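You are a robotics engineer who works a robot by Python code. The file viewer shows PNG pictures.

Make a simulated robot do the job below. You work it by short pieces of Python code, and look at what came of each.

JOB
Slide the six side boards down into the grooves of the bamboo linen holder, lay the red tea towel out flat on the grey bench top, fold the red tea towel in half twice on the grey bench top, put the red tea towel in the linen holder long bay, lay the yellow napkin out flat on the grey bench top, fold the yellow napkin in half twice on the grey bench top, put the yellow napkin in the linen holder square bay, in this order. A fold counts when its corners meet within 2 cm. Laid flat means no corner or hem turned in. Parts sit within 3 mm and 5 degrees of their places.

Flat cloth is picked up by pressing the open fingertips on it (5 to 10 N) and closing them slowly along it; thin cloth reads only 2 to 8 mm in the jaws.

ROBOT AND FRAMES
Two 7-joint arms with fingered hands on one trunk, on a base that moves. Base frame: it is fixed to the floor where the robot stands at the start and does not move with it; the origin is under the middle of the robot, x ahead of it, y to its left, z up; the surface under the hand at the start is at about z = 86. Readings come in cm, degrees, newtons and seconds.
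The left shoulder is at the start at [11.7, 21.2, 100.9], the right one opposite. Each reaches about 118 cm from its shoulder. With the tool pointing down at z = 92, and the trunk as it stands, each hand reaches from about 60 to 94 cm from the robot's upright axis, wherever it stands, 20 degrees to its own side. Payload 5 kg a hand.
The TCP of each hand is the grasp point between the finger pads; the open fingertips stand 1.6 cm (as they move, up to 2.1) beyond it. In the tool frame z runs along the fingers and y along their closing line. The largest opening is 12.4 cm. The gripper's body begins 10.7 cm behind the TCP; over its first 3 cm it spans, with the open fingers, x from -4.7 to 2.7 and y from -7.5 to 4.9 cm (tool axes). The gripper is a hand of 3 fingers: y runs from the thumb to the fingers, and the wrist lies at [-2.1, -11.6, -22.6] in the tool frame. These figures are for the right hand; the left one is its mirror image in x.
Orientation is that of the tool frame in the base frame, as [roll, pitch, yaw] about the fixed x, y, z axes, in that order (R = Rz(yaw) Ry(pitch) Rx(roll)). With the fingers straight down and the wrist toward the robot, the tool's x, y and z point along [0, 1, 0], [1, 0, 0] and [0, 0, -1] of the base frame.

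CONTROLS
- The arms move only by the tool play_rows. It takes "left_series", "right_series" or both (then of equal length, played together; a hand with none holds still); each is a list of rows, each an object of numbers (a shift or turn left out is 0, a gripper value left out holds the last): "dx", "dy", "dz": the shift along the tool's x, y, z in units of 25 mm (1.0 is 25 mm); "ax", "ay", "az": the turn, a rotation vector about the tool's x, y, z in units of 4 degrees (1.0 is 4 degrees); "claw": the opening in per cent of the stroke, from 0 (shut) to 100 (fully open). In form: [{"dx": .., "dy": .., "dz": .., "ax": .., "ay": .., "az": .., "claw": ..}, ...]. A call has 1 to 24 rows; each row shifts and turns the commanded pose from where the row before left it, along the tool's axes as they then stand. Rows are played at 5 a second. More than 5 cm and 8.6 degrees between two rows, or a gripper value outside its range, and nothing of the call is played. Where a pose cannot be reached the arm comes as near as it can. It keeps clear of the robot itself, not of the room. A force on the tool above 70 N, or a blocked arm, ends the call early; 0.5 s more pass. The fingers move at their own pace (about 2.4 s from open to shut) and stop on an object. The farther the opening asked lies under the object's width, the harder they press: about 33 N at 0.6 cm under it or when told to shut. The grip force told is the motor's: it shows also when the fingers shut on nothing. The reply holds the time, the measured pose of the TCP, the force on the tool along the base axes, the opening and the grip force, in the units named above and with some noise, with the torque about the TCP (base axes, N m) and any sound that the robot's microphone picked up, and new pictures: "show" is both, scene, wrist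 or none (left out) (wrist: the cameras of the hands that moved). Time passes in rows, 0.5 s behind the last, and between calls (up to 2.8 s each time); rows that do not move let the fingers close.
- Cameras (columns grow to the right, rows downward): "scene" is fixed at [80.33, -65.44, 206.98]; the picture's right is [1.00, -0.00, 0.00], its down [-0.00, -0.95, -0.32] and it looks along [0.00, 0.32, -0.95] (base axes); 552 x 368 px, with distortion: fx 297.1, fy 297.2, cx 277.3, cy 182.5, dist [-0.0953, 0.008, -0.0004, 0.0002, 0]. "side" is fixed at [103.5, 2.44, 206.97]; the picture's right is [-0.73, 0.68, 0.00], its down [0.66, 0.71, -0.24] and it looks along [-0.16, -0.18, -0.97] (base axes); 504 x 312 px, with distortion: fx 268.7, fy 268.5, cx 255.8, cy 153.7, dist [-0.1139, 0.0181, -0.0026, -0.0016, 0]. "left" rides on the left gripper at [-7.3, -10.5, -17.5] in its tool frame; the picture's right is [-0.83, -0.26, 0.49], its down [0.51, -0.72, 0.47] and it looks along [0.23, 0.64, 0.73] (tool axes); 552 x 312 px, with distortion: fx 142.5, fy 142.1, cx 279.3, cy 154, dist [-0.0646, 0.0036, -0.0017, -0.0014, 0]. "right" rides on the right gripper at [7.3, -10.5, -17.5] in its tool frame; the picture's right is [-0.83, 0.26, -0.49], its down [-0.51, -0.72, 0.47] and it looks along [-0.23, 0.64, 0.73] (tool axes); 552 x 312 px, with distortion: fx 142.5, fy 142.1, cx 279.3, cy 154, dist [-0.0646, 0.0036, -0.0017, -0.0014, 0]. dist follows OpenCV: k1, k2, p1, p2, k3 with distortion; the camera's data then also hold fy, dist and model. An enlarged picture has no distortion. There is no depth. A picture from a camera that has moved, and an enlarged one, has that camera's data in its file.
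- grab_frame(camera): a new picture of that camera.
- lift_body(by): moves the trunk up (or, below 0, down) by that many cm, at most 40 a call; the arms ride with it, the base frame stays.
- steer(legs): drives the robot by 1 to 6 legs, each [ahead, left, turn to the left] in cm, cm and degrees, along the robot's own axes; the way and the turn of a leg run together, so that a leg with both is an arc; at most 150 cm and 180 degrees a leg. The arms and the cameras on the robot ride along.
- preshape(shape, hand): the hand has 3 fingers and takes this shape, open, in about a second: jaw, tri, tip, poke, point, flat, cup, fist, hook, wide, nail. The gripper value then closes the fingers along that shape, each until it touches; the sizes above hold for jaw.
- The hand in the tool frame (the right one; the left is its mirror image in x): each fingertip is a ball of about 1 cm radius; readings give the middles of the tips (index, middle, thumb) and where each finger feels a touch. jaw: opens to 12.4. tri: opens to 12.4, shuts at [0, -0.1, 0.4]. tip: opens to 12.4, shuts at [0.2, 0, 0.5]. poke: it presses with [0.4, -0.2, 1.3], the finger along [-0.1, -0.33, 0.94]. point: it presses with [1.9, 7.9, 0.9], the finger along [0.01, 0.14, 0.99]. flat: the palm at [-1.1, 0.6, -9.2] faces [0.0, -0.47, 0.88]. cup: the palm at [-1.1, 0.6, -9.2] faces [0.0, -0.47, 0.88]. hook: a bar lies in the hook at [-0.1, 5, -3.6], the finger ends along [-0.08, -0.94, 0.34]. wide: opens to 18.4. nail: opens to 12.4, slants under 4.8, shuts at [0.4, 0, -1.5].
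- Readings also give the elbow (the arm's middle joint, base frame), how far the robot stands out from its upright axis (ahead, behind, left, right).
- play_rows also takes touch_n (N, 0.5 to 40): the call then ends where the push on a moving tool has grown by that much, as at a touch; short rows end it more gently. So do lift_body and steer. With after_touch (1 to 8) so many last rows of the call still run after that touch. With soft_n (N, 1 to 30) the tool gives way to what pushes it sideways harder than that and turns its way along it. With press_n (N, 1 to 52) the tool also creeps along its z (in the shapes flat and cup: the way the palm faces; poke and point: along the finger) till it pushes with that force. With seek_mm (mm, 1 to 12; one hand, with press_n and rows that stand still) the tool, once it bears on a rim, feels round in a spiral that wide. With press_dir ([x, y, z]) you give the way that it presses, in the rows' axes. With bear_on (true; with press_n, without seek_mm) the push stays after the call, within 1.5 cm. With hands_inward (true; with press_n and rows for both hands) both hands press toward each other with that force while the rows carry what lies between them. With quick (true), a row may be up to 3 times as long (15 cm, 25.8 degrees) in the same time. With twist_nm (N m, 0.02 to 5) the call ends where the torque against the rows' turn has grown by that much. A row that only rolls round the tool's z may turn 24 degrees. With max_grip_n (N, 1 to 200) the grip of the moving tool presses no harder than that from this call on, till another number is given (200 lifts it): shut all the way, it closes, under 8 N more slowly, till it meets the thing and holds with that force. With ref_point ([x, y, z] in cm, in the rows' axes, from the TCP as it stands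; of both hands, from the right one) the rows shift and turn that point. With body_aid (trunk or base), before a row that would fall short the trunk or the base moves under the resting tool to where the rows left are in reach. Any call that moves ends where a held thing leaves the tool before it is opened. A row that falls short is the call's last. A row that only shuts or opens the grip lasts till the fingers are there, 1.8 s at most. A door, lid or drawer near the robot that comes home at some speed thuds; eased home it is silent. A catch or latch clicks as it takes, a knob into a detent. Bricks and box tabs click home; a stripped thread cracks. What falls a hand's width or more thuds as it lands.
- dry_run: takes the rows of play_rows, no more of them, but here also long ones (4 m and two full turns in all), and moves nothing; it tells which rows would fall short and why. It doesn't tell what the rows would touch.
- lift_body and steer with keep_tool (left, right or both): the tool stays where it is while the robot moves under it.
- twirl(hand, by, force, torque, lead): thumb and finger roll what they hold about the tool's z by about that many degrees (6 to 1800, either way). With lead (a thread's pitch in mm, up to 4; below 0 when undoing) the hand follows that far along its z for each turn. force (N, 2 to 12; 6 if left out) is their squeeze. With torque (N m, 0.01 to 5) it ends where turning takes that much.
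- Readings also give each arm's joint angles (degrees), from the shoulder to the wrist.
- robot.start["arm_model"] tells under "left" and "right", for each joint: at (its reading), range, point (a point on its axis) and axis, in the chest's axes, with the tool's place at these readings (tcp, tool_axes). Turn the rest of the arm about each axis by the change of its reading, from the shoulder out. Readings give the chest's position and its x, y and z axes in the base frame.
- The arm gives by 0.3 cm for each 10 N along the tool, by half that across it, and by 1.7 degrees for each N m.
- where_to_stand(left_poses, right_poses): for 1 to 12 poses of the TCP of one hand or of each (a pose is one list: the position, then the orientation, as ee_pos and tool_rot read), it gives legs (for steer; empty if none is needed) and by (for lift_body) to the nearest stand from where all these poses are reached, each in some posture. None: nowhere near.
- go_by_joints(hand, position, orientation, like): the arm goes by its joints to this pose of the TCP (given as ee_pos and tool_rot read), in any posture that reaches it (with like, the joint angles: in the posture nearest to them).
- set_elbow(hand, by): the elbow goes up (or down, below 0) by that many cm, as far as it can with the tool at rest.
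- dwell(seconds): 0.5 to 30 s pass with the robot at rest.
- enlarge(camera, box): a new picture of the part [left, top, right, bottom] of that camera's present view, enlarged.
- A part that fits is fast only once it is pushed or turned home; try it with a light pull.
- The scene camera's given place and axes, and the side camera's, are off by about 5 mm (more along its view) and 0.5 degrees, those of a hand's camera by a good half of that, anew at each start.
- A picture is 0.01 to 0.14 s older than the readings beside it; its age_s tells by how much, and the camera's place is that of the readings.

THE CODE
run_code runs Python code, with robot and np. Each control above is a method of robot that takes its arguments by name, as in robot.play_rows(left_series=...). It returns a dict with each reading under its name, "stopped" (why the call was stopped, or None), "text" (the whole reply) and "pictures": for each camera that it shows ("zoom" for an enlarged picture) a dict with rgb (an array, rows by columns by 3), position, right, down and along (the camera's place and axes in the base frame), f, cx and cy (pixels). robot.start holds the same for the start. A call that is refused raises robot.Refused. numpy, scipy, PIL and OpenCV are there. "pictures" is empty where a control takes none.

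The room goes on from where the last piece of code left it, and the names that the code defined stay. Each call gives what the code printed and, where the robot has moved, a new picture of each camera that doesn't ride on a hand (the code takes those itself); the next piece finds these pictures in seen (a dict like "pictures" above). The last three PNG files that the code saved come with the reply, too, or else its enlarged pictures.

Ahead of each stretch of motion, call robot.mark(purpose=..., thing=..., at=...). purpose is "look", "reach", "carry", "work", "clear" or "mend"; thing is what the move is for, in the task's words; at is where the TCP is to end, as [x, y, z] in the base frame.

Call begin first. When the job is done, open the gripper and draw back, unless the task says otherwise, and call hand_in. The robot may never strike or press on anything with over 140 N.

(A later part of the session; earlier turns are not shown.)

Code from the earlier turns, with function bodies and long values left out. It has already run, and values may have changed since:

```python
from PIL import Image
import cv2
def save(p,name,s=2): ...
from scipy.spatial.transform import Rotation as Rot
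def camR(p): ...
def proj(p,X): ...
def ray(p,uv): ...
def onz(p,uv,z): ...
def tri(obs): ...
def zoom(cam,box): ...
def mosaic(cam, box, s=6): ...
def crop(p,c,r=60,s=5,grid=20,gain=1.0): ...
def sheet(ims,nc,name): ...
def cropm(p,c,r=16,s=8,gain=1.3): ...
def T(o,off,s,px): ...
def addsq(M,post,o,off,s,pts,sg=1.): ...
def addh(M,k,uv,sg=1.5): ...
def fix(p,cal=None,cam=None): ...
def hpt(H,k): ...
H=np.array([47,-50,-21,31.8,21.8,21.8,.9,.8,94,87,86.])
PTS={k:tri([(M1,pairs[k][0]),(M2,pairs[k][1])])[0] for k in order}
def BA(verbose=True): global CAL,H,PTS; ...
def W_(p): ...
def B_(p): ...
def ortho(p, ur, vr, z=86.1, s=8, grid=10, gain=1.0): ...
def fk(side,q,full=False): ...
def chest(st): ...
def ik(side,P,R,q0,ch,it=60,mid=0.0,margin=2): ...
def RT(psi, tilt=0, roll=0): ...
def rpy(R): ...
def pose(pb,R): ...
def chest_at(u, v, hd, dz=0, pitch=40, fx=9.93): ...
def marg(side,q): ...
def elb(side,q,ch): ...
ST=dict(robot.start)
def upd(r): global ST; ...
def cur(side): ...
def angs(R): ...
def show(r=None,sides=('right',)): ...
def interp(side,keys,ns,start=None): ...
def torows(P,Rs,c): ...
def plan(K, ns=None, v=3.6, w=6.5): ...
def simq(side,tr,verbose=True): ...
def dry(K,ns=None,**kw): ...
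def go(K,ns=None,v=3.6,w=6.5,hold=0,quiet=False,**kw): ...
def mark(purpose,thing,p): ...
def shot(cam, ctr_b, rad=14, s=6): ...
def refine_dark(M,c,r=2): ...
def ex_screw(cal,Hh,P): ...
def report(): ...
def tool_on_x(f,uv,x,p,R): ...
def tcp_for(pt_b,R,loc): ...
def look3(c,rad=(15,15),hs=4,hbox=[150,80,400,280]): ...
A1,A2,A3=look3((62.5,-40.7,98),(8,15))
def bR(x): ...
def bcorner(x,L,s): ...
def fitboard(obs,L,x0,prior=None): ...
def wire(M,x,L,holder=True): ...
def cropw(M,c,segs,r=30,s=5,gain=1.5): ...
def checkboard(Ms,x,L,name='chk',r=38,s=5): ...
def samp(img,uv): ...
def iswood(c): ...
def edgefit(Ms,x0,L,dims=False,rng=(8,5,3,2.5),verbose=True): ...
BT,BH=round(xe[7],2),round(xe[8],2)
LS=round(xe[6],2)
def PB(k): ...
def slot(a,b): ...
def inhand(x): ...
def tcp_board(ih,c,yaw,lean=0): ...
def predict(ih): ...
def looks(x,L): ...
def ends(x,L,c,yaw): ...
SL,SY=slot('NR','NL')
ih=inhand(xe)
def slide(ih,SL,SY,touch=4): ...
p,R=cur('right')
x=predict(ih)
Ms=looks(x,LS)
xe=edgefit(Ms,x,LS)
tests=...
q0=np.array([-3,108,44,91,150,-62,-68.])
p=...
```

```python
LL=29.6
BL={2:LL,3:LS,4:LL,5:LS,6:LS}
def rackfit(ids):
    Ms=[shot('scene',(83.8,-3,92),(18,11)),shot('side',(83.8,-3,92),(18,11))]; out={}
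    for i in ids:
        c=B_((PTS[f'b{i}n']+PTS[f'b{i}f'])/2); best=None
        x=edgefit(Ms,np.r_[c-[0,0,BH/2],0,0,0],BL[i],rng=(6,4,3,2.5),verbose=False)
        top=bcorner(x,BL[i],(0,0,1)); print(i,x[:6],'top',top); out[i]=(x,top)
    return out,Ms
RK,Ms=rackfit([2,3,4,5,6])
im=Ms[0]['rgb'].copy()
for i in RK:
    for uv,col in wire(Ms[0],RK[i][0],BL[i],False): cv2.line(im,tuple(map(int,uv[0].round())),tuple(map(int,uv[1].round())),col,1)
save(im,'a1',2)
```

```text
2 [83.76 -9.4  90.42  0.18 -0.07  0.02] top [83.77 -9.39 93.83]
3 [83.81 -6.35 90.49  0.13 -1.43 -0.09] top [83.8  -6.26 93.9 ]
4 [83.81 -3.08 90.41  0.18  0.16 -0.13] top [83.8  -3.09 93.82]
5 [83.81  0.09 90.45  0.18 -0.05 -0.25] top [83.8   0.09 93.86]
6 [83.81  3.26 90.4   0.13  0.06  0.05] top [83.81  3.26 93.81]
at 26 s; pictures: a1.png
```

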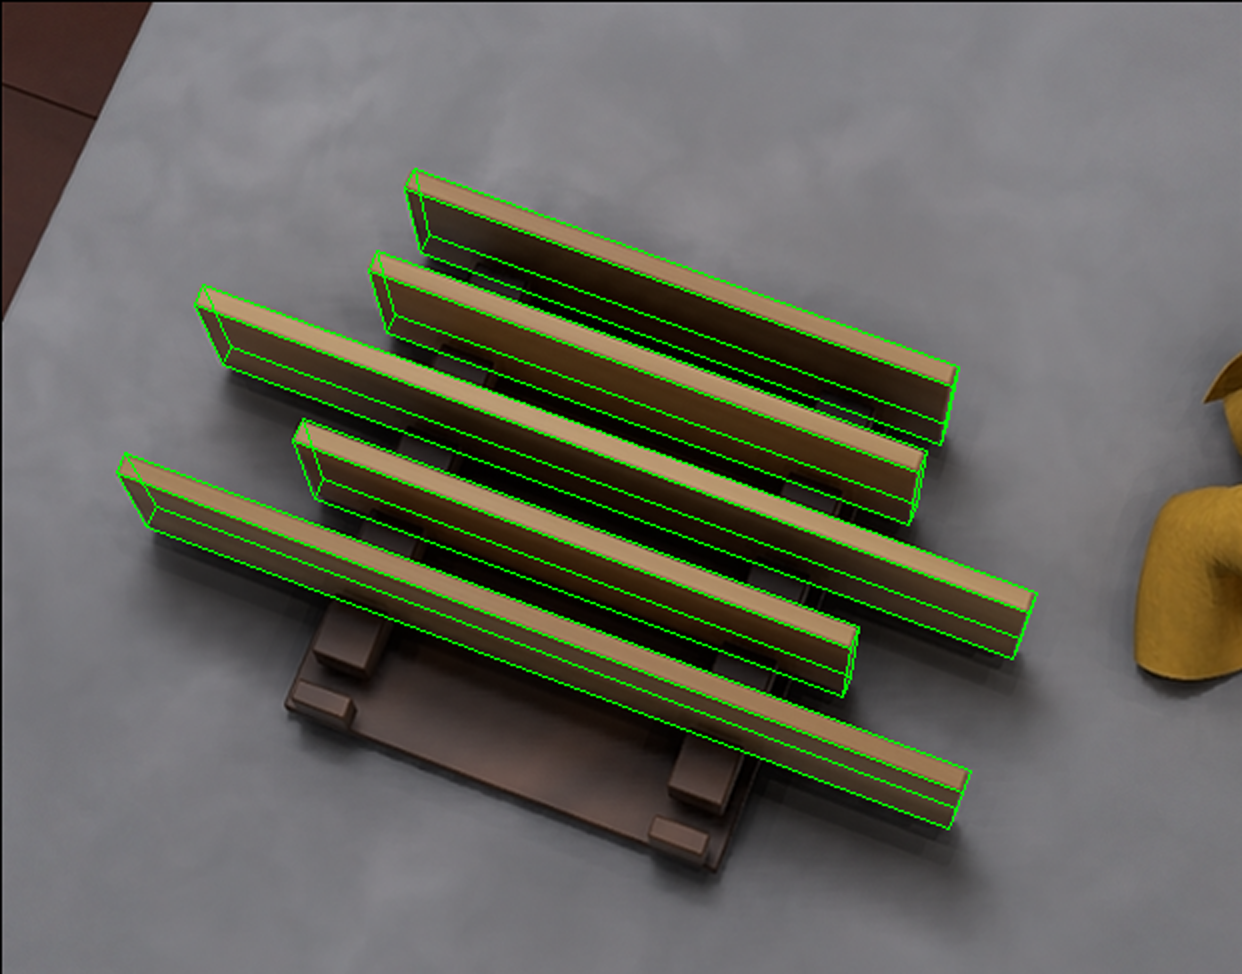

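```python
def release(thing='side board',claw=24,up=4.5):
    p,R=cur('right'); mark('clear',thing,p+[0,0,up])
    return [(p,R,claw),(p+[0,0,up],R,claw)]
def reach_board(i,pre,ns,tilt=15,depth=1.05):
    top=RK[i][1]; R1=RT(90,tilt)
    pb=tcp_for((top[0]-.1,top[1]+1.36,93.8-depth),R1,(0,2.5,.49))
    mark('reach','side board',pb)
    r=go({'right':pre+[(pb+[0,0,3.3],R1)]},ns=ns,hold=1,quiet=True)
    if r['stopped']: show(r); return
    ym=np.mean([ST['right_fingertips'][0][1],ST['right_fingertips'][1][1]])
    pb=tcp_for((top[0]-.1,top[1]+1.36,93.8-depth),R1,(0,ym,.49))
    r=go({'right':[(pb+[0,0,1.8],R1),(pb,R1)]},ns=[3,4],touch_n=6); print('aim',pb)
    return pb
k=release(); go({'right':k},ns=[2,3],quiet=True)
pb=reach_board(2,[((76,-24,101),RT(55,15))],[9,7])
A4=mosaic('right',[200,110,350,215],5); save(A4,'a4',1.3)
```

```text
| right joints allow a turn about the tool's z of: [230.0, -120.0]
right t 34.2 p [ 83.79 -10.72  92.45] psi/tilt/roll [89.95 15.2  -0.21] F [-0.57 -0.76  1.3 ] T [ 0.01  0.01 -0.01] w 2.94 gf 0.1
   tips [[0.76, 2.41, 0.52], [-1.57, 2.39, 0.5], [-0.01, -2.6, 0.45]] q [-8.4, 108.4, 50.0, 91.9, 147.9, -61.2, -65.5] elbow [ 48.55 -51.47 110.95]
aim [ 83.67 -10.57  92.58]
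at 34 s; pictures: scene, side, a4.png
```

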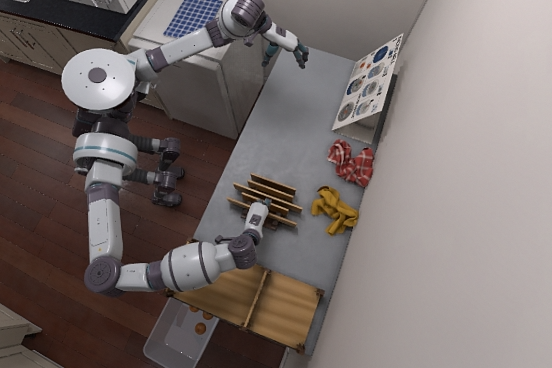

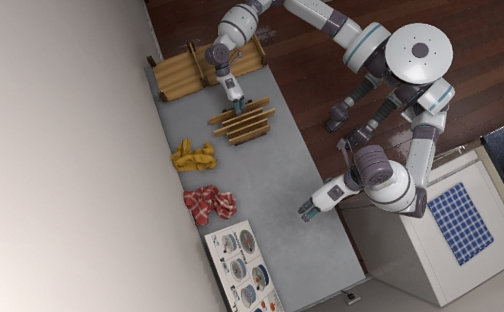

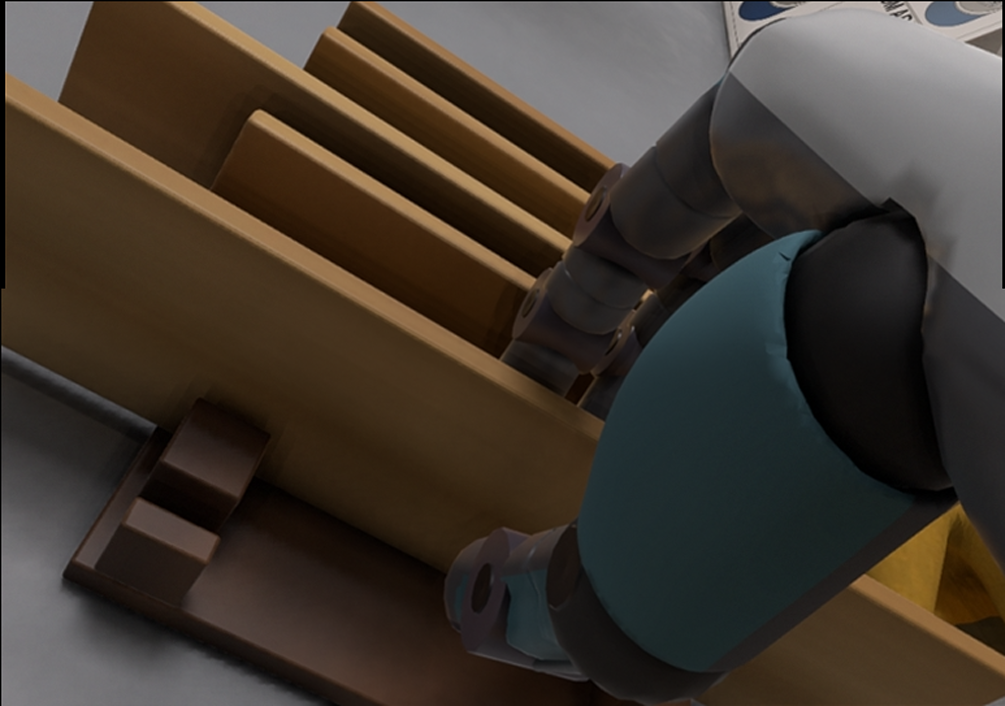

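```python
def pinch_board(i,tilt=15,depth=1.05):
    top=RK[i][1]; R1=RT(90,tilt)
    pc=tcp_for((top[0]-.1,top[1]+1.13,93.8-depth),R1,(0,1.35,.38)); p,_=cur('right')
    return go({'right':[(p+(pc-p)*.6,R1,17),(pc,R1,0)]},ns=[2,2],hold=2,max_grip_n=15)
IH0=ih
def nominal_ih(): return (np.array([0.1,-.12,2.67]),Rot.from_euler('ZXY',[178,-9,179],degrees=True).as_matrix())
def carry_board(SL,SY,via,ns,above=1.6):
    ih=nominal_ih(); p,R=cur('right')
    pt,Rt=tcp_board(ih,SL+[0,0,above+BH/2],SY)
    mark('carry','side board',pt-[0,0,above+6.84])
    keys=[(p+[0,-.1,3.5],R),(p+[0,-.6,9.7],R)]+via+[(pt,Rt)]
    r=go({'right':keys},ns=[3,2]+ns,hold=1)
    return ih
def measure(ih,L,SL,SY,wide=True):
    x=predict(ih); Ms=looks(x,L)
    xe=edgefit(Ms,x,L,rng=(14,10,7,5,3,2.5) if wide else (6,4,3,2.5)); ends(xe,L,SL,SY); checkboard(Ms,xe,L,r=36,s=4)
    return xe,Ms
pinch_board(2)
SL,SY=slot('ML','NL'); SY%=360; print(SL,SY)
ih=carry_board(SL,SY,[((80.5,-21,103),RT(89,11))],[4,4])
xe,Ms=measure(ih,LL,SL,SY)
```

```text
| right joints allow a turn about the tool's z of: [230.0, -120.0]
right t 35.8 p [83.7  -9.78 92.87] psi/tilt/roll [89.87 14.5   0.1 ] F [ 0.52 -2.16  0.5 ] T [-0.01 -0.04  0.01] w 1.6 gf 14.8
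   tips [[0.87, 1.42, 0.35], [-1.54, 1.37, 0.35], [0.06, -0.97, 0.09]] q [-8.2, 109.4, 50.0, 92.3, 147.7, -60.8, -64.3] elbow [ 49.16 -51.2  111.26]
[ 78.28 -29.89  94.2 ] 180.08623560696577
  | right joints allow a turn about the tool's z of: [250.0, -100.0]
right t 38.8 p [ 78.3  -30.33 101.77] psi/tilt/roll [88.6   9.5  -0.61] F [ 0.56  0.22 -0.6 ] T [-0.04 -0.04 -0.04] w 1.5 gf 15.0
   tips [[0.87, 1.42, 0.35], [-1.51, 1.47, 0.29], [0.06, -0.97, 0.09]] q [11.0, 94.8, 51.0, 87.6, 134.8, -88.6, -58.3] elbow [ 40.64 -57.75 105.47]
edgefit [  78.34  -29.76   99.18 -181.91   -1.18    0.41   29.6     0.75    6.82] n [151, 206, 179] med res cm 0.017
  bottom end +1: along -0.10 across -0.71 above posts 1.46
  bottom end -1: along -0.08 across 0.32 above posts 1.67
at 39 s; pictures: scene, side, chk.png
```

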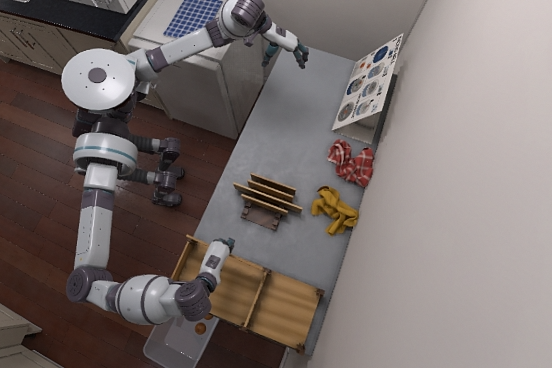

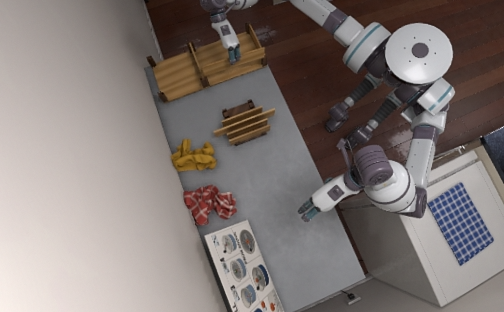

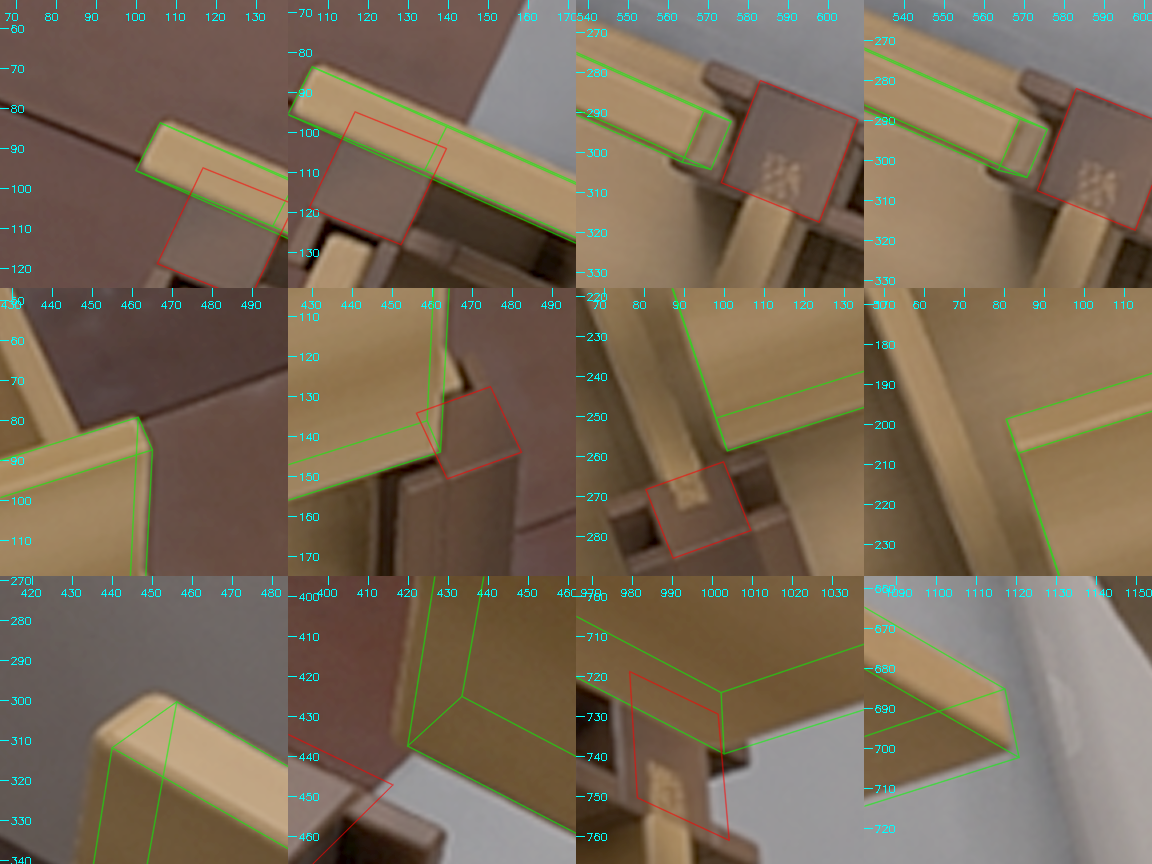

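```python
LL=29.66
def offs(x,L,c,yaw):
    e=np.array([np.cos(np.radians(yaw)),np.sin(np.radians(yaw)),0]); n=np.array([-e[1],e[0],0])
    return np.array([[(bcorner(x,L,(s,0,-1))-c)@e-s*L/2,(bcorner(x,L,(s,0,-1))-c)@n] for s in(1,-1)])
def square_up(xe,L,SL,SY):
    ih=inhand(xe); print('in hand',ih[0],Rot.from_matrix(ih[1]).as_euler('ZXY',degrees=True))
    p,R=tcp_board(ih,SL+[0,0,.55+BH/2],SY)
    go({'right':[(p,R)]},ns=[3],hold=1,quiet=True)
    xe,Ms=measure(ih,L,SL,SY,False); return xe
def slide(ih,SL,SY,touch=7):
    k=[tcp_board(ih,[SL[0],SL[1],z+BH/2],SY) for z in (H[8]-.7,H[9]+.6,H[9]-.4)]
    mark('work','side board',k[-1][0])
    r=go({'right':k[:1]},ns=[3],touch_n=3,quiet=True) if False else None
    r=go({'right':k},ns=[4,10,3],touch_n=touch,hold=1)
    x=predict(ih); print('pred',x,'bottom above floor %.2f'%(x[2]-BH/2-H[9])); return x
xe=square_up(xe,LL,SL,SY)
o=offs(xe,LL,SL,SY)
if abs(o).max()<.16:
    ih=inhand(xe); slide(ih,SL,SY); xe,Ms=measure(ih,LL,SL,SY,False)
```

```text
in hand [-0.    0.13  2.65] [-179.57   -8.33  179.88]
edgefit [ 78.44 -29.8   98.16 180.     0.35   0.09  29.66   0.75   6.82] n [166, 202, 181] med res cm 0.019
  bottom end +1: along -0.17 across -0.09 above posts 0.53
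  bottom end -1: along -0.17 across -0.05 above posts 0.57
at 40 s; pictures: scene, side, chk.png
```

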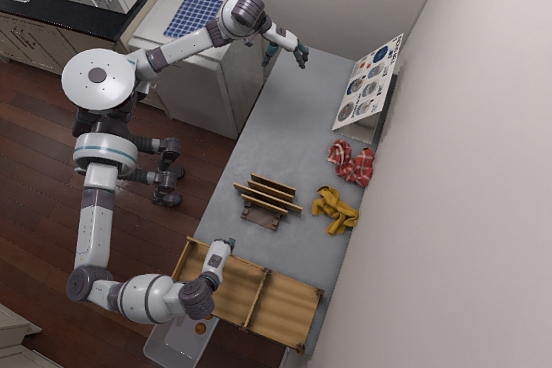

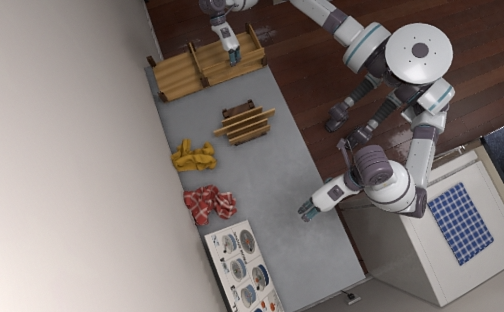

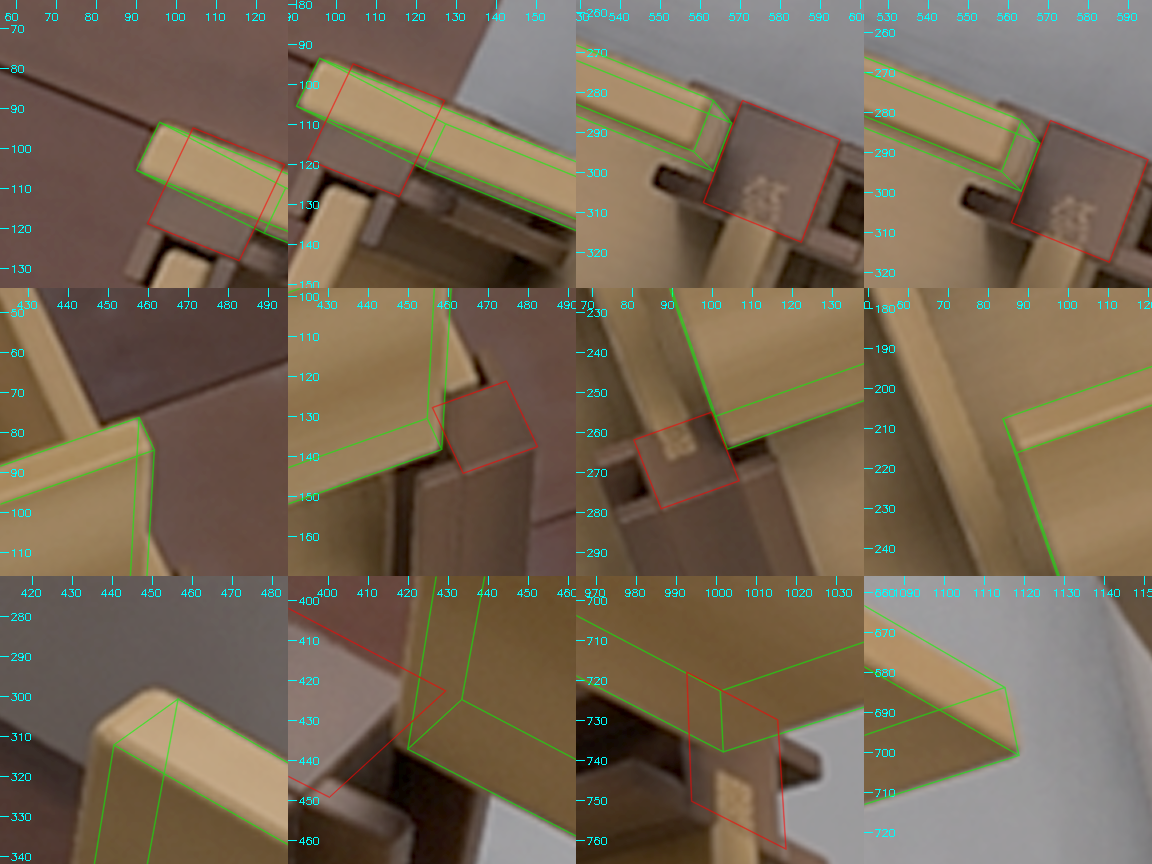

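```python
def slide(ih,SL,SY,touch=7):
    k=[tcp_board(ih,[SL[0],SL[1],z+BH/2],SY) for z in (H[8]+.3,H[8]-.7,H[9]+.6,H[9]-.4)]
    mark('work','side board',k[-1][0])
    r=go({'right':k},ns=[2,3,10,3],touch_n=touch,hold=1)
    x=predict(ih); print('pred',x,'bottom above floor %.2f'%(x[2]-BH/2-H[9])); return x
ih=inhand(xe); slide(ih,SL,SY); xe,Ms=measure(ih,LL,SL,SY,False)
```

```text
| right joints allow a turn about the tool's z of: [260.0, -110.0]
right t 44.4 p [ 78.09 -30.43  93.31] psi/tilt/roll [90.34  8.5  -0.3 ] F [ 0.6  -1.27  4.  ] T [ 0.05 -0.01 -0.01] w 1.27 gf 14.9
   tips [[0.75, 1.39, 0.37], [-1.54, 1.36, 0.46], [0.06, -0.88, 0.13]] q [8.1, 91.2, 46.7, 91.0, 132.6, -84.7, -63.8] elbow [ 39.47 -58.51 102.32]
pred [ 78.13 -30.06  90.6  179.9   -0.15   0.09] bottom above floor -0.17
edgefit [ 78.37 -29.89  90.56 180.09  -0.35   0.01  29.66   0.75   6.82] n [102, 180, 91] med res cm 0.021
  bottom end +1: along -0.09 across -0.03 above posts -7.05
  bottom end -1: along -0.09 across -0.03 above posts -7.04
at 44 s; pictures: scene, side, chk.png
```

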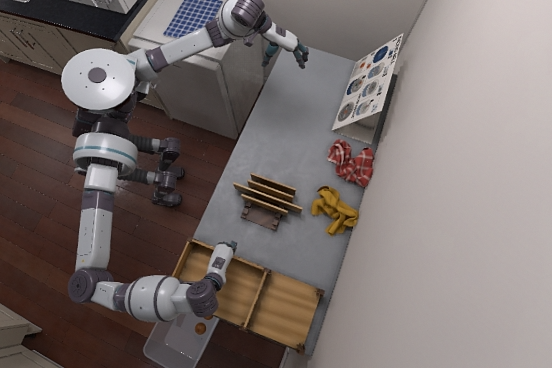

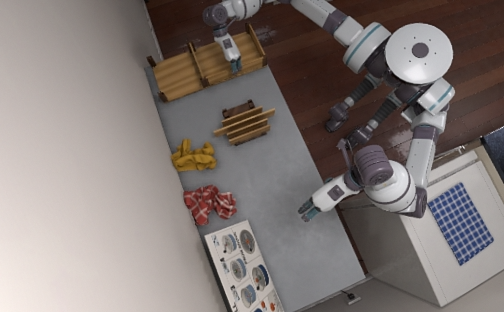

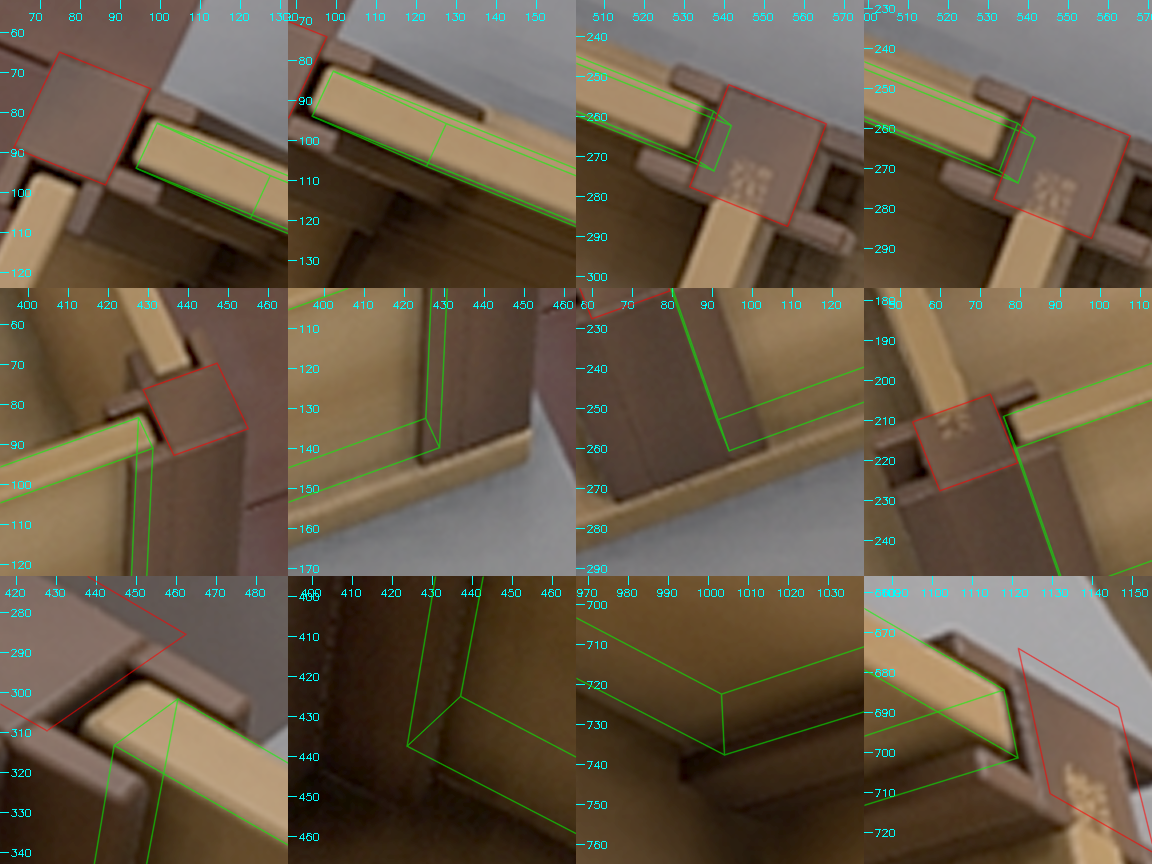

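```python
RK,_=rackfit([3,4,5,6])
k=release(); go({'right':k},ns=[2,3],quiet=True)
pb=reach_board(3,[((81,-19,99),RT(90,13))],[4,5])
A4=mosaic('right',[200,110,350,215],5); save(A4,'a4',1.3)
print('other table leg',B_(onz(fix(A3),(897,655),0)))
```

```text
3 [83.78 -6.38 90.45  0.17 -0.84 -0.13] top [83.78 -6.33 93.86]
4 [83.81 -3.08 90.41  0.17  0.13 -0.11] top [83.8  -3.08 93.82]
5 [83.81  0.1  90.45  0.18 -0.06 -0.24] top [83.8   0.1  93.86]
6 [83.81  3.27 90.4   0.13  0.06  0.03] top [83.81  3.26 93.81]
  | right joints allow a turn about the tool's z of: [230.0, -130.0]
right t 52.0 p [83.8  -7.57 92.51] psi/tilt/roll [89.78 14.9  -0.31] F [ 0.13 -0.06  0.  ] T [ 0.04 -0.    0.  ] w 2.9 gf 0.2
   tips [[0.86, 2.48, 0.49], [-1.64, 2.35, 0.49], [-0.03, -2.62, 0.36]] q [-6.6, 111.8, 46.5, 93.1, 150.0, -57.2, -65.2] elbow [ 49.7  -50.4  112.79]
aim [83.68 -7.49 92.58]
other table leg [ 142.94 -205.64    0.  ]
at 52 s; pictures: scene, side, a4.png
```

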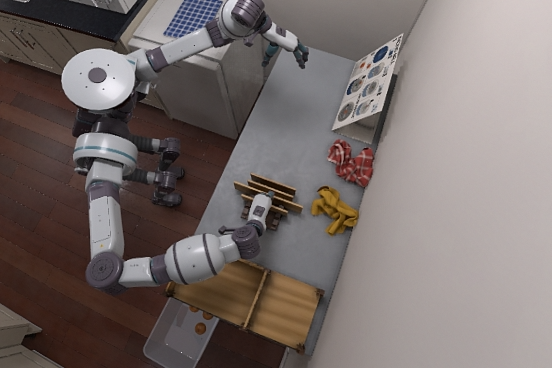

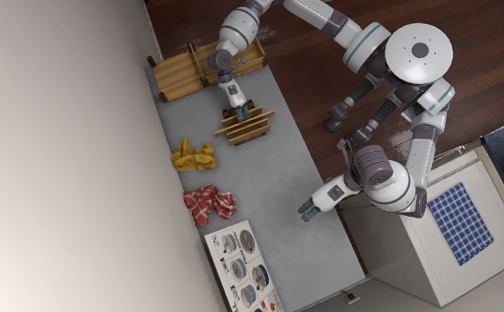

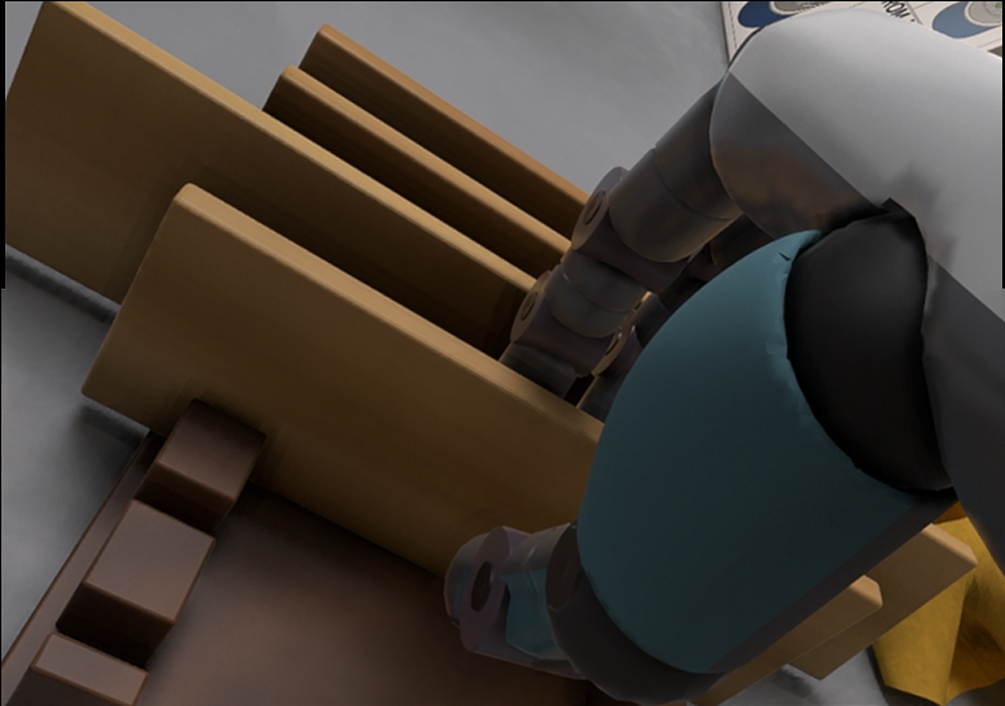

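```python
pinch_board(3)
SL,SY=slot('FL','ML'); SY%=360
mark('carry','side board',SL+[0,-.4,-.9])
p,R=cur('right')
go({'right':[(p+[0,-.1,3.5],R),(p+[0,-1,11.5],R)]},ns=[3,4],quiet=True)
def base():
    x,y,h=ST['robot x, y, heading']; b=B_((x,y,0)); return np.array([b[0],b[1],h+21.2])
def step_to(u,v,hd,**kw):
    b=base(); d=np.array([u-b[0],v-b[1]]); t=hd-b[2]; a=np.radians(b[2]+t/2)
    k=1 if abs(t)<1e-3 else np.radians(t/2)/np.sin(np.radians(t/2))
    leg=[float(k*(d[0]*np.cos(a)+d[1]*np.sin(a))),float(k*(-d[0]*np.sin(a)+d[1]*np.cos(a))),float(t)]
    r=upd(robot.steer(legs=[leg],**kw)); print('leg',np.round(leg,1),'base',base()); return r
r=step_to(20,-8,12); show(r,('right','left'))
```

```text
| right joints allow a turn about the tool's z of: [220.0, -130.0]
right t 53.6 p [83.72 -6.69 92.78] psi/tilt/roll [90.02 15.3   0.31] F [-0.33 -1.63  1.  ] T [ 0.03 -0.01 -0.09] w 1.56 gf 14.9
   tips [[0.79, 1.32, 0.4], [-1.54, 1.53, 0.34], [0.1, -0.96, 0.12]] q [-7.2, 112.6, 46.9, 93.0, 151.0, -57.1, -65.1] elbow [ 50.11 -49.37 113.04]
leg [ 16.6 -13.4  -9.2] base [19.43 -8.55 11.5 ]
right t 58.1 p [100.86 -29.64 104.34] psi/tilt/roll [80.72 15.1   0.31] F [-0.68  0.38 -1.  ] T [-0.03 -0.01 -0.04] w 1.34 gf 15.7
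   tips [[0.99, 1.19, 0.41], [-1.59, 1.32, 0.46], [0.11, -1.1, 0.03]] q [-0.6, 115.3, 49.7, 87.5, 152.0, -66.1, -59.2] elbow [ 60.31 -64.56 116.71]
left t 58.1 p [ 98.74  19.68 117.59] psi/tilt/roll [11.9  0.  -0. ] F [-0.19 -0.61  0.4 ] T [-0.03 -0.    0.03] w 12.37 gf 0.1
   tips [[-0.95, 7.04, 0.37], [1.64, 7.25, 0.44], [-0.03, -7.24, 0.26]] q [134.7, 24.1, -43.6, 86.2, 55.0, -115.3, 41.7] elbow [ 66.38  40.67 106.96]
at 58 s; pictures: scene, side
```

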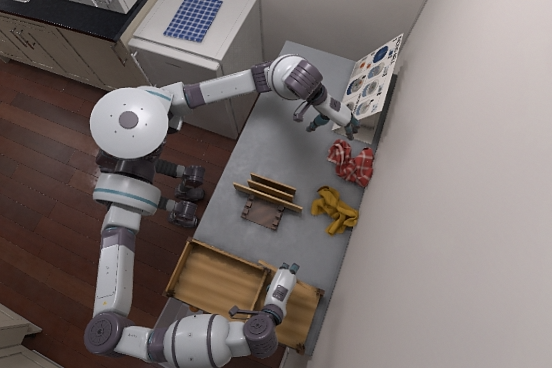

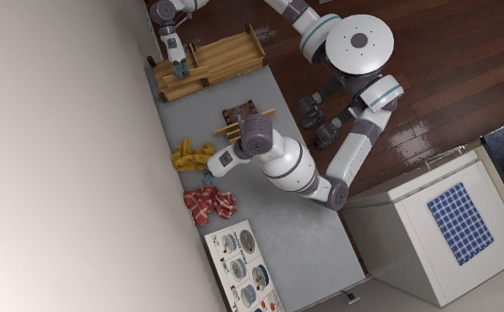

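```python
ih=nominal_ih(); x=predict(ih); Ms=looks(x,LS)
xa=edgefit(Ms[:2],x,LS,rng=(14,10,7,5,3,2.5)); xb=edgefit(Ms[2:],x,LS,rng=(14,10,7,5,3,2.5))
xe=edgefit(Ms,xa,LS); checkboard(Ms,xe,LS,r=36,s=4)
ih=inhand(xe); print('in hand',ih[0],Rot.from_matrix(ih[1]).as_euler('ZXY',degrees=True))
```

```text
edgefit [100.74 -29.01 101.61 173.57  -6.39  -0.73  19.66   0.75   6.82] n [105, 145] med res cm 0.017
edgefit [100.83 -28.83 101.7  173.48  -6.04  -0.67  19.66   0.75   6.82] n [119] med res cm 0.007
edgefit [100.74 -28.92 101.78 173.54  -6.37  -0.81  19.66   0.75   6.82] n [106, 147, 119] med res cm 0.025
in hand [ 0.22 -0.    2.66] [177.21  -8.73 178.76]
at 58 s; pictures: chk.png
```

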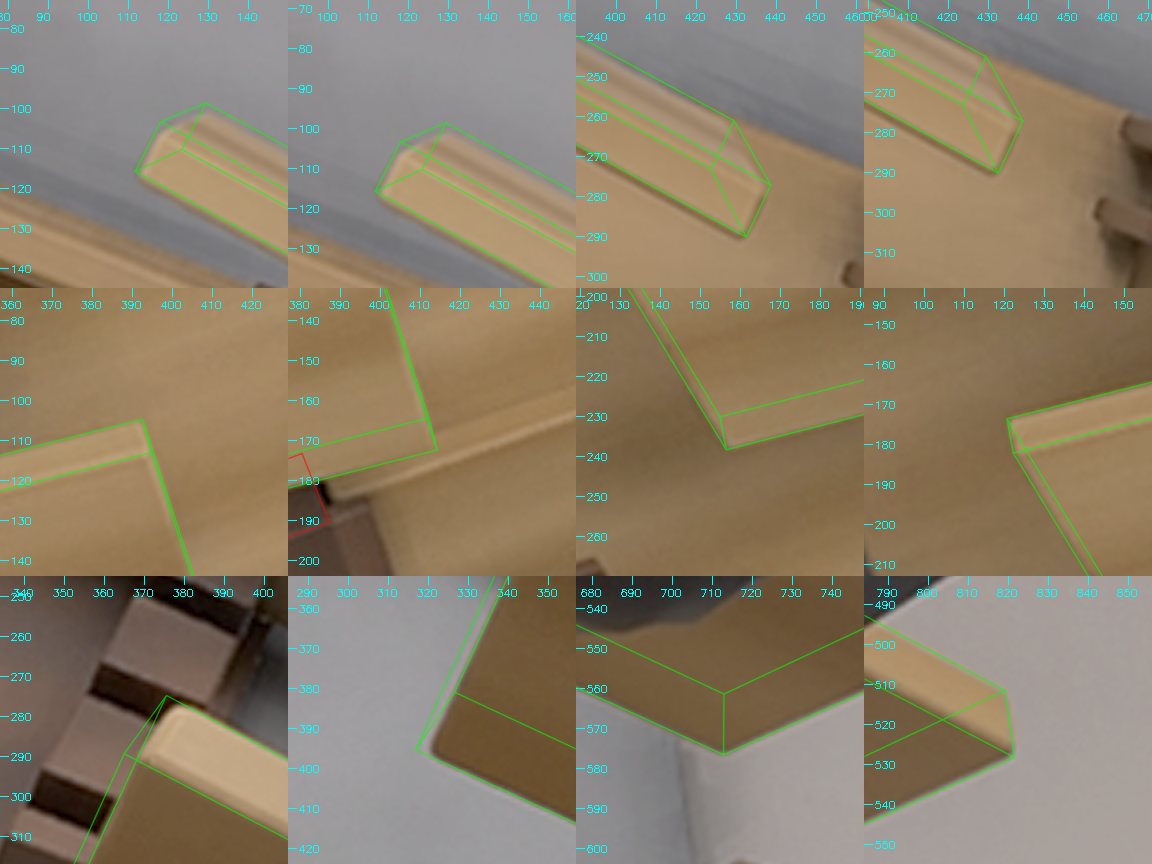

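```python
def measure(ih,L,SL,SY,wide=True):
    x=predict(ih); Ms=looks(x,L); rng=(14,10,7,5,3,2.5) if wide else (7,5,3,2.5)
    xh=edgefit(Ms[2:],x,L,rng=rng)
    xe=edgefit(Ms[:2],xh,L,rng=(7,5,3,2.5)); ends(xe,L,SL,SY); checkboard(Ms,xe,L,r=36,s=4)
    return xe,Ms
ih=inhand(xa); p,R=tcp_board(ih,SL+[0,0,.6+BH/2],SY)
go({'right':[(p+[0,0,1.2],R),(p,R)]},ns=[4,2],hold=1)
xe,Ms=measure(ih,LS,SL,SY,False)
```

```text
| right joints allow a turn about the tool's z of: [220.0, -80.0]
right t 59.6 p [105.18 -30.08 100.92] psi/tilt/roll [87.59  8.8  -0.61] F [-0.36 -0.46  0.8 ] T [-0.02 -0.02 -0.02] w 1.34 gf 15.3
   tips [[0.99, 1.19, 0.41], [-1.59, 1.32, 0.46], [0.11, -1.1, 0.03]] q [-9.6, 121.4, 54.1, 77.9, 150.4, -73.0, -67.2] elbow [ 65.01 -60.81 116.87]
edgefit [ 105.1   -29.63   98.2  -179.86    0.3    -0.05   19.66    0.75    6.82] n [120] med res cm 0.006
edgefit [ 105.    -29.77   98.23 -180.01    0.13   -0.47   19.66    0.75    6.82] n [101, 131] med res cm 0.018
  bottom end +1: along -0.07 across -0.09 above posts 0.70
  bottom end -1: along -0.06 across -0.06 above posts 0.54
at 60 s; pictures: scene, side, chk.png
```

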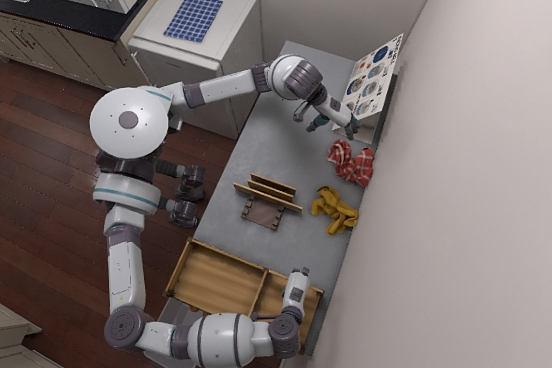

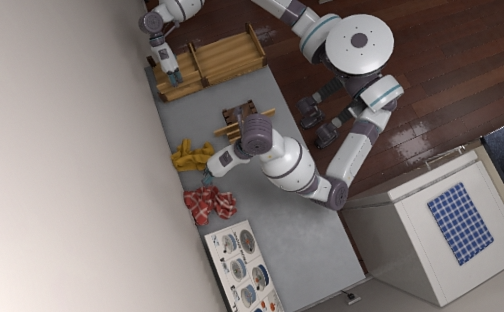

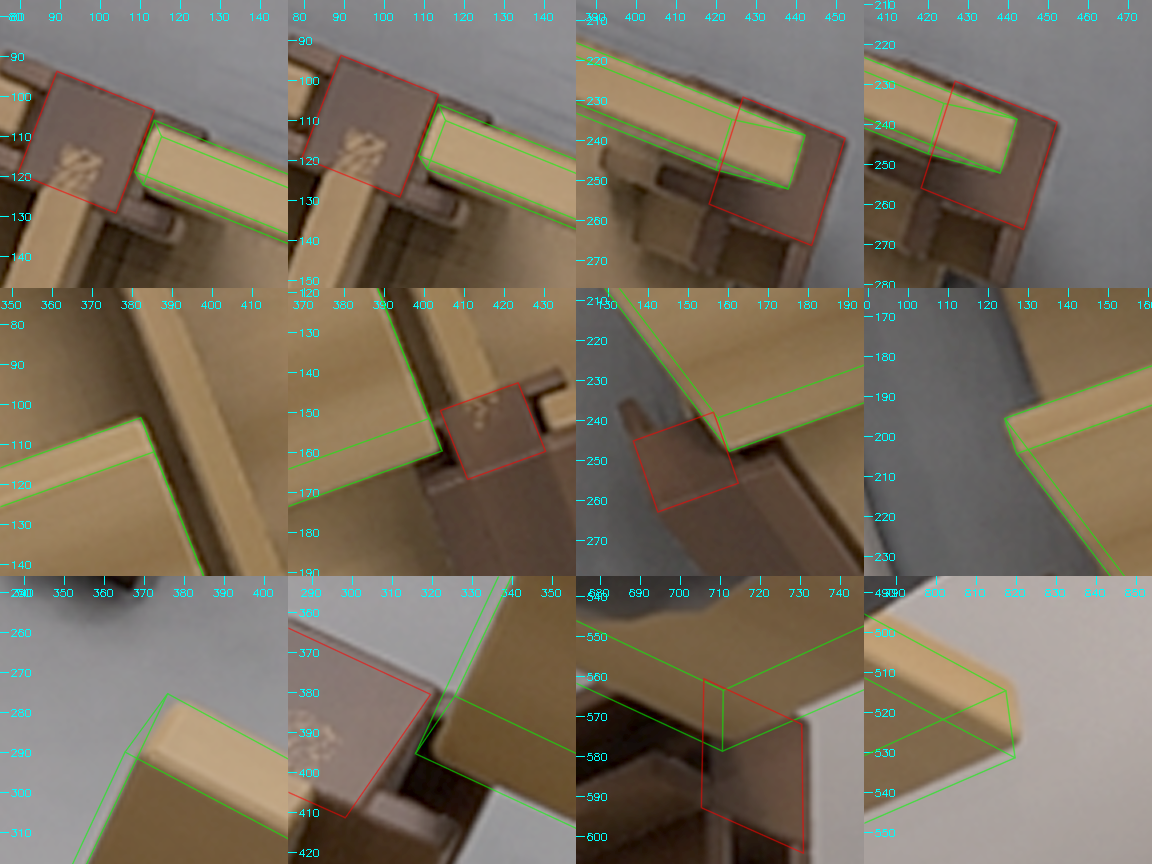

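```python
ih=inhand(xe); slide(ih,SL,SY); xe,Ms=measure(ih,LS,SL,SY,False)
```

```text
| right joints allow a turn about the tool's z of: [230.0, -110.0]
right t 63.9 p [104.98 -30.23  93.14] psi/tilt/roll [87.59  9.   -1.21] F [-0.84 -1.72  5.4 ] T [-0.03  0.02 -0.02] w 1.3 gf 15.0
   tips [[0.99, 1.19, 0.41], [-1.59, 1.32, 0.46], [0.22, -1.09, 0.09]] q [-14.0, 118.8, 53.2, 82.0, 149.0, -67.1, -70.7] elbow [ 65.27 -61.9  114.12]
pred [104.83 -29.91  90.45 179.89  -0.04   0.14] bottom above floor -0.32
edgefit [104.83 -29.9   90.73 179.85   1.5    0.33  19.66   0.75   6.82] n [51] med res cm 0.007
edgefit [104.83 -29.79  90.85 180.1    0.37  -0.01  19.66   0.75   6.82] n [80, 105] med res cm 0.015
  bottom end +1: along 0.08 across -0.04 above posts -6.75
  bottom end -1: along 0.08 across -0.04 above posts -6.76
at 64 s; pictures: scene, side, chk.png
```

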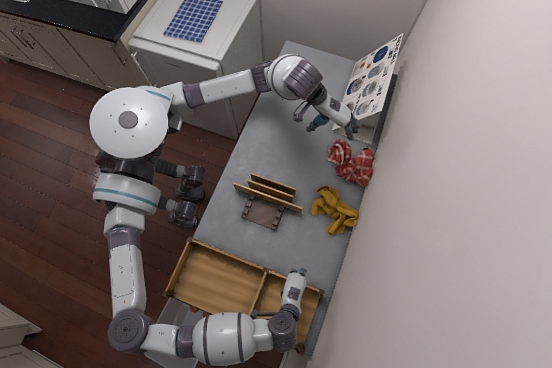

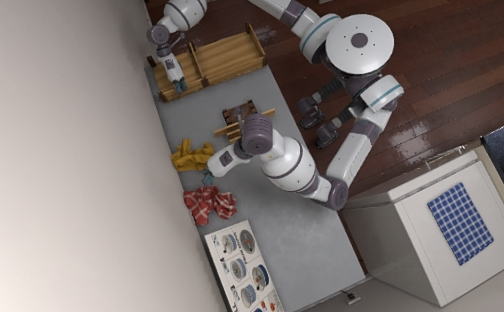

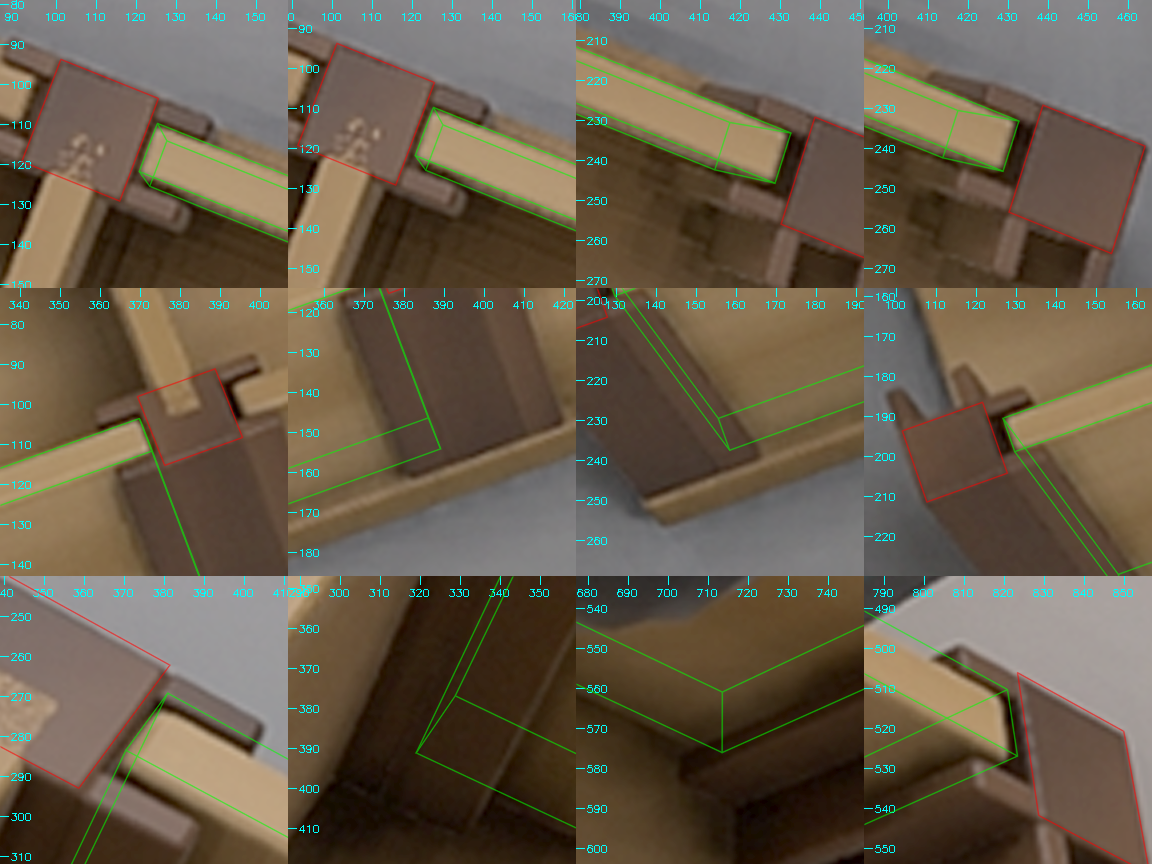

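```python
ph=np.array([62.28,-40.63,102.06]); Rh=RT(0,14.8)
a1,a2=fix(A1),fix(A2)
for nm,c,uv,x in [('mid PIP disc',a2,(323,186),-.35),('mid DIP disc',a2,(341,228),-.45),('idx PIP disc',a2,(376,222),2.0),('idx DIP disc',a2,(381,259),1.9),('mid PIP outer',a2,(290,160),-2.6),('mid MCP outer',a2,(342,68),-1.7),('thumb IP',a2,(466,220),1.2)]:
    print(nm,tool_on_x(c,np.array(uv)/1.5,x,ph,Rh))
for nm,u1,u2 in [('mid PIP outer corner',(455,524),(290,160)),('mid PIP outer corner in',(487,461),(309,183)),('mid MCP',(335,448),(357,66))]:
    X,e=tri([(a1,np.array(u1)/1.5),(a2,np.array(u2)/1.5)]); print(nm,(X-W_(ph))@Rh,e[0],'rel TCP bench',B_(X)-ph)
sheet([crop(A1,(290,300),70,5,gain=1.5),crop(A2,(240,120),70,5,gain=1.5)],2,'a1')
Wl=shot('scene',(118,-42,90),(6,14)); Image.fromarray(ortho(fix(Wl),(110,126),(-58,-26),86.15,s=35,grid=2,gain=1.4)).save('a2.png')
```

```text
mid PIP disc [-0.35  5.14 -3.54]
mid DIP disc [-0.45  3.37 -0.47]
idx PIP disc [ 2.    3.18 -3.35]
idx DIP disc [ 1.9   2.16 -0.67]
mid PIP outer [-2.6   5.89 -3.03]
mid MCP outer [-1.7   4.96 -9.22]
thumb IP [ 1.2  -2.64 -1.71]
mid PIP outer corner [-2.5   5.95 -3.14] 0.010072746100705084 rel TCP bench [ 4.95 -2.5   4.56]
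mid PIP outer corner in [-0.09  6.32 -4.02] 0.2164538805676141 rel TCP bench [ 5.08 -0.09  5.5 ]
mid MCP [-1.09  4.6  -9.85] 0.014719911787628525 rel TCP bench [ 1.93 -1.09 10.69]
at 64 s; pictures: a1.png, a2.png
```

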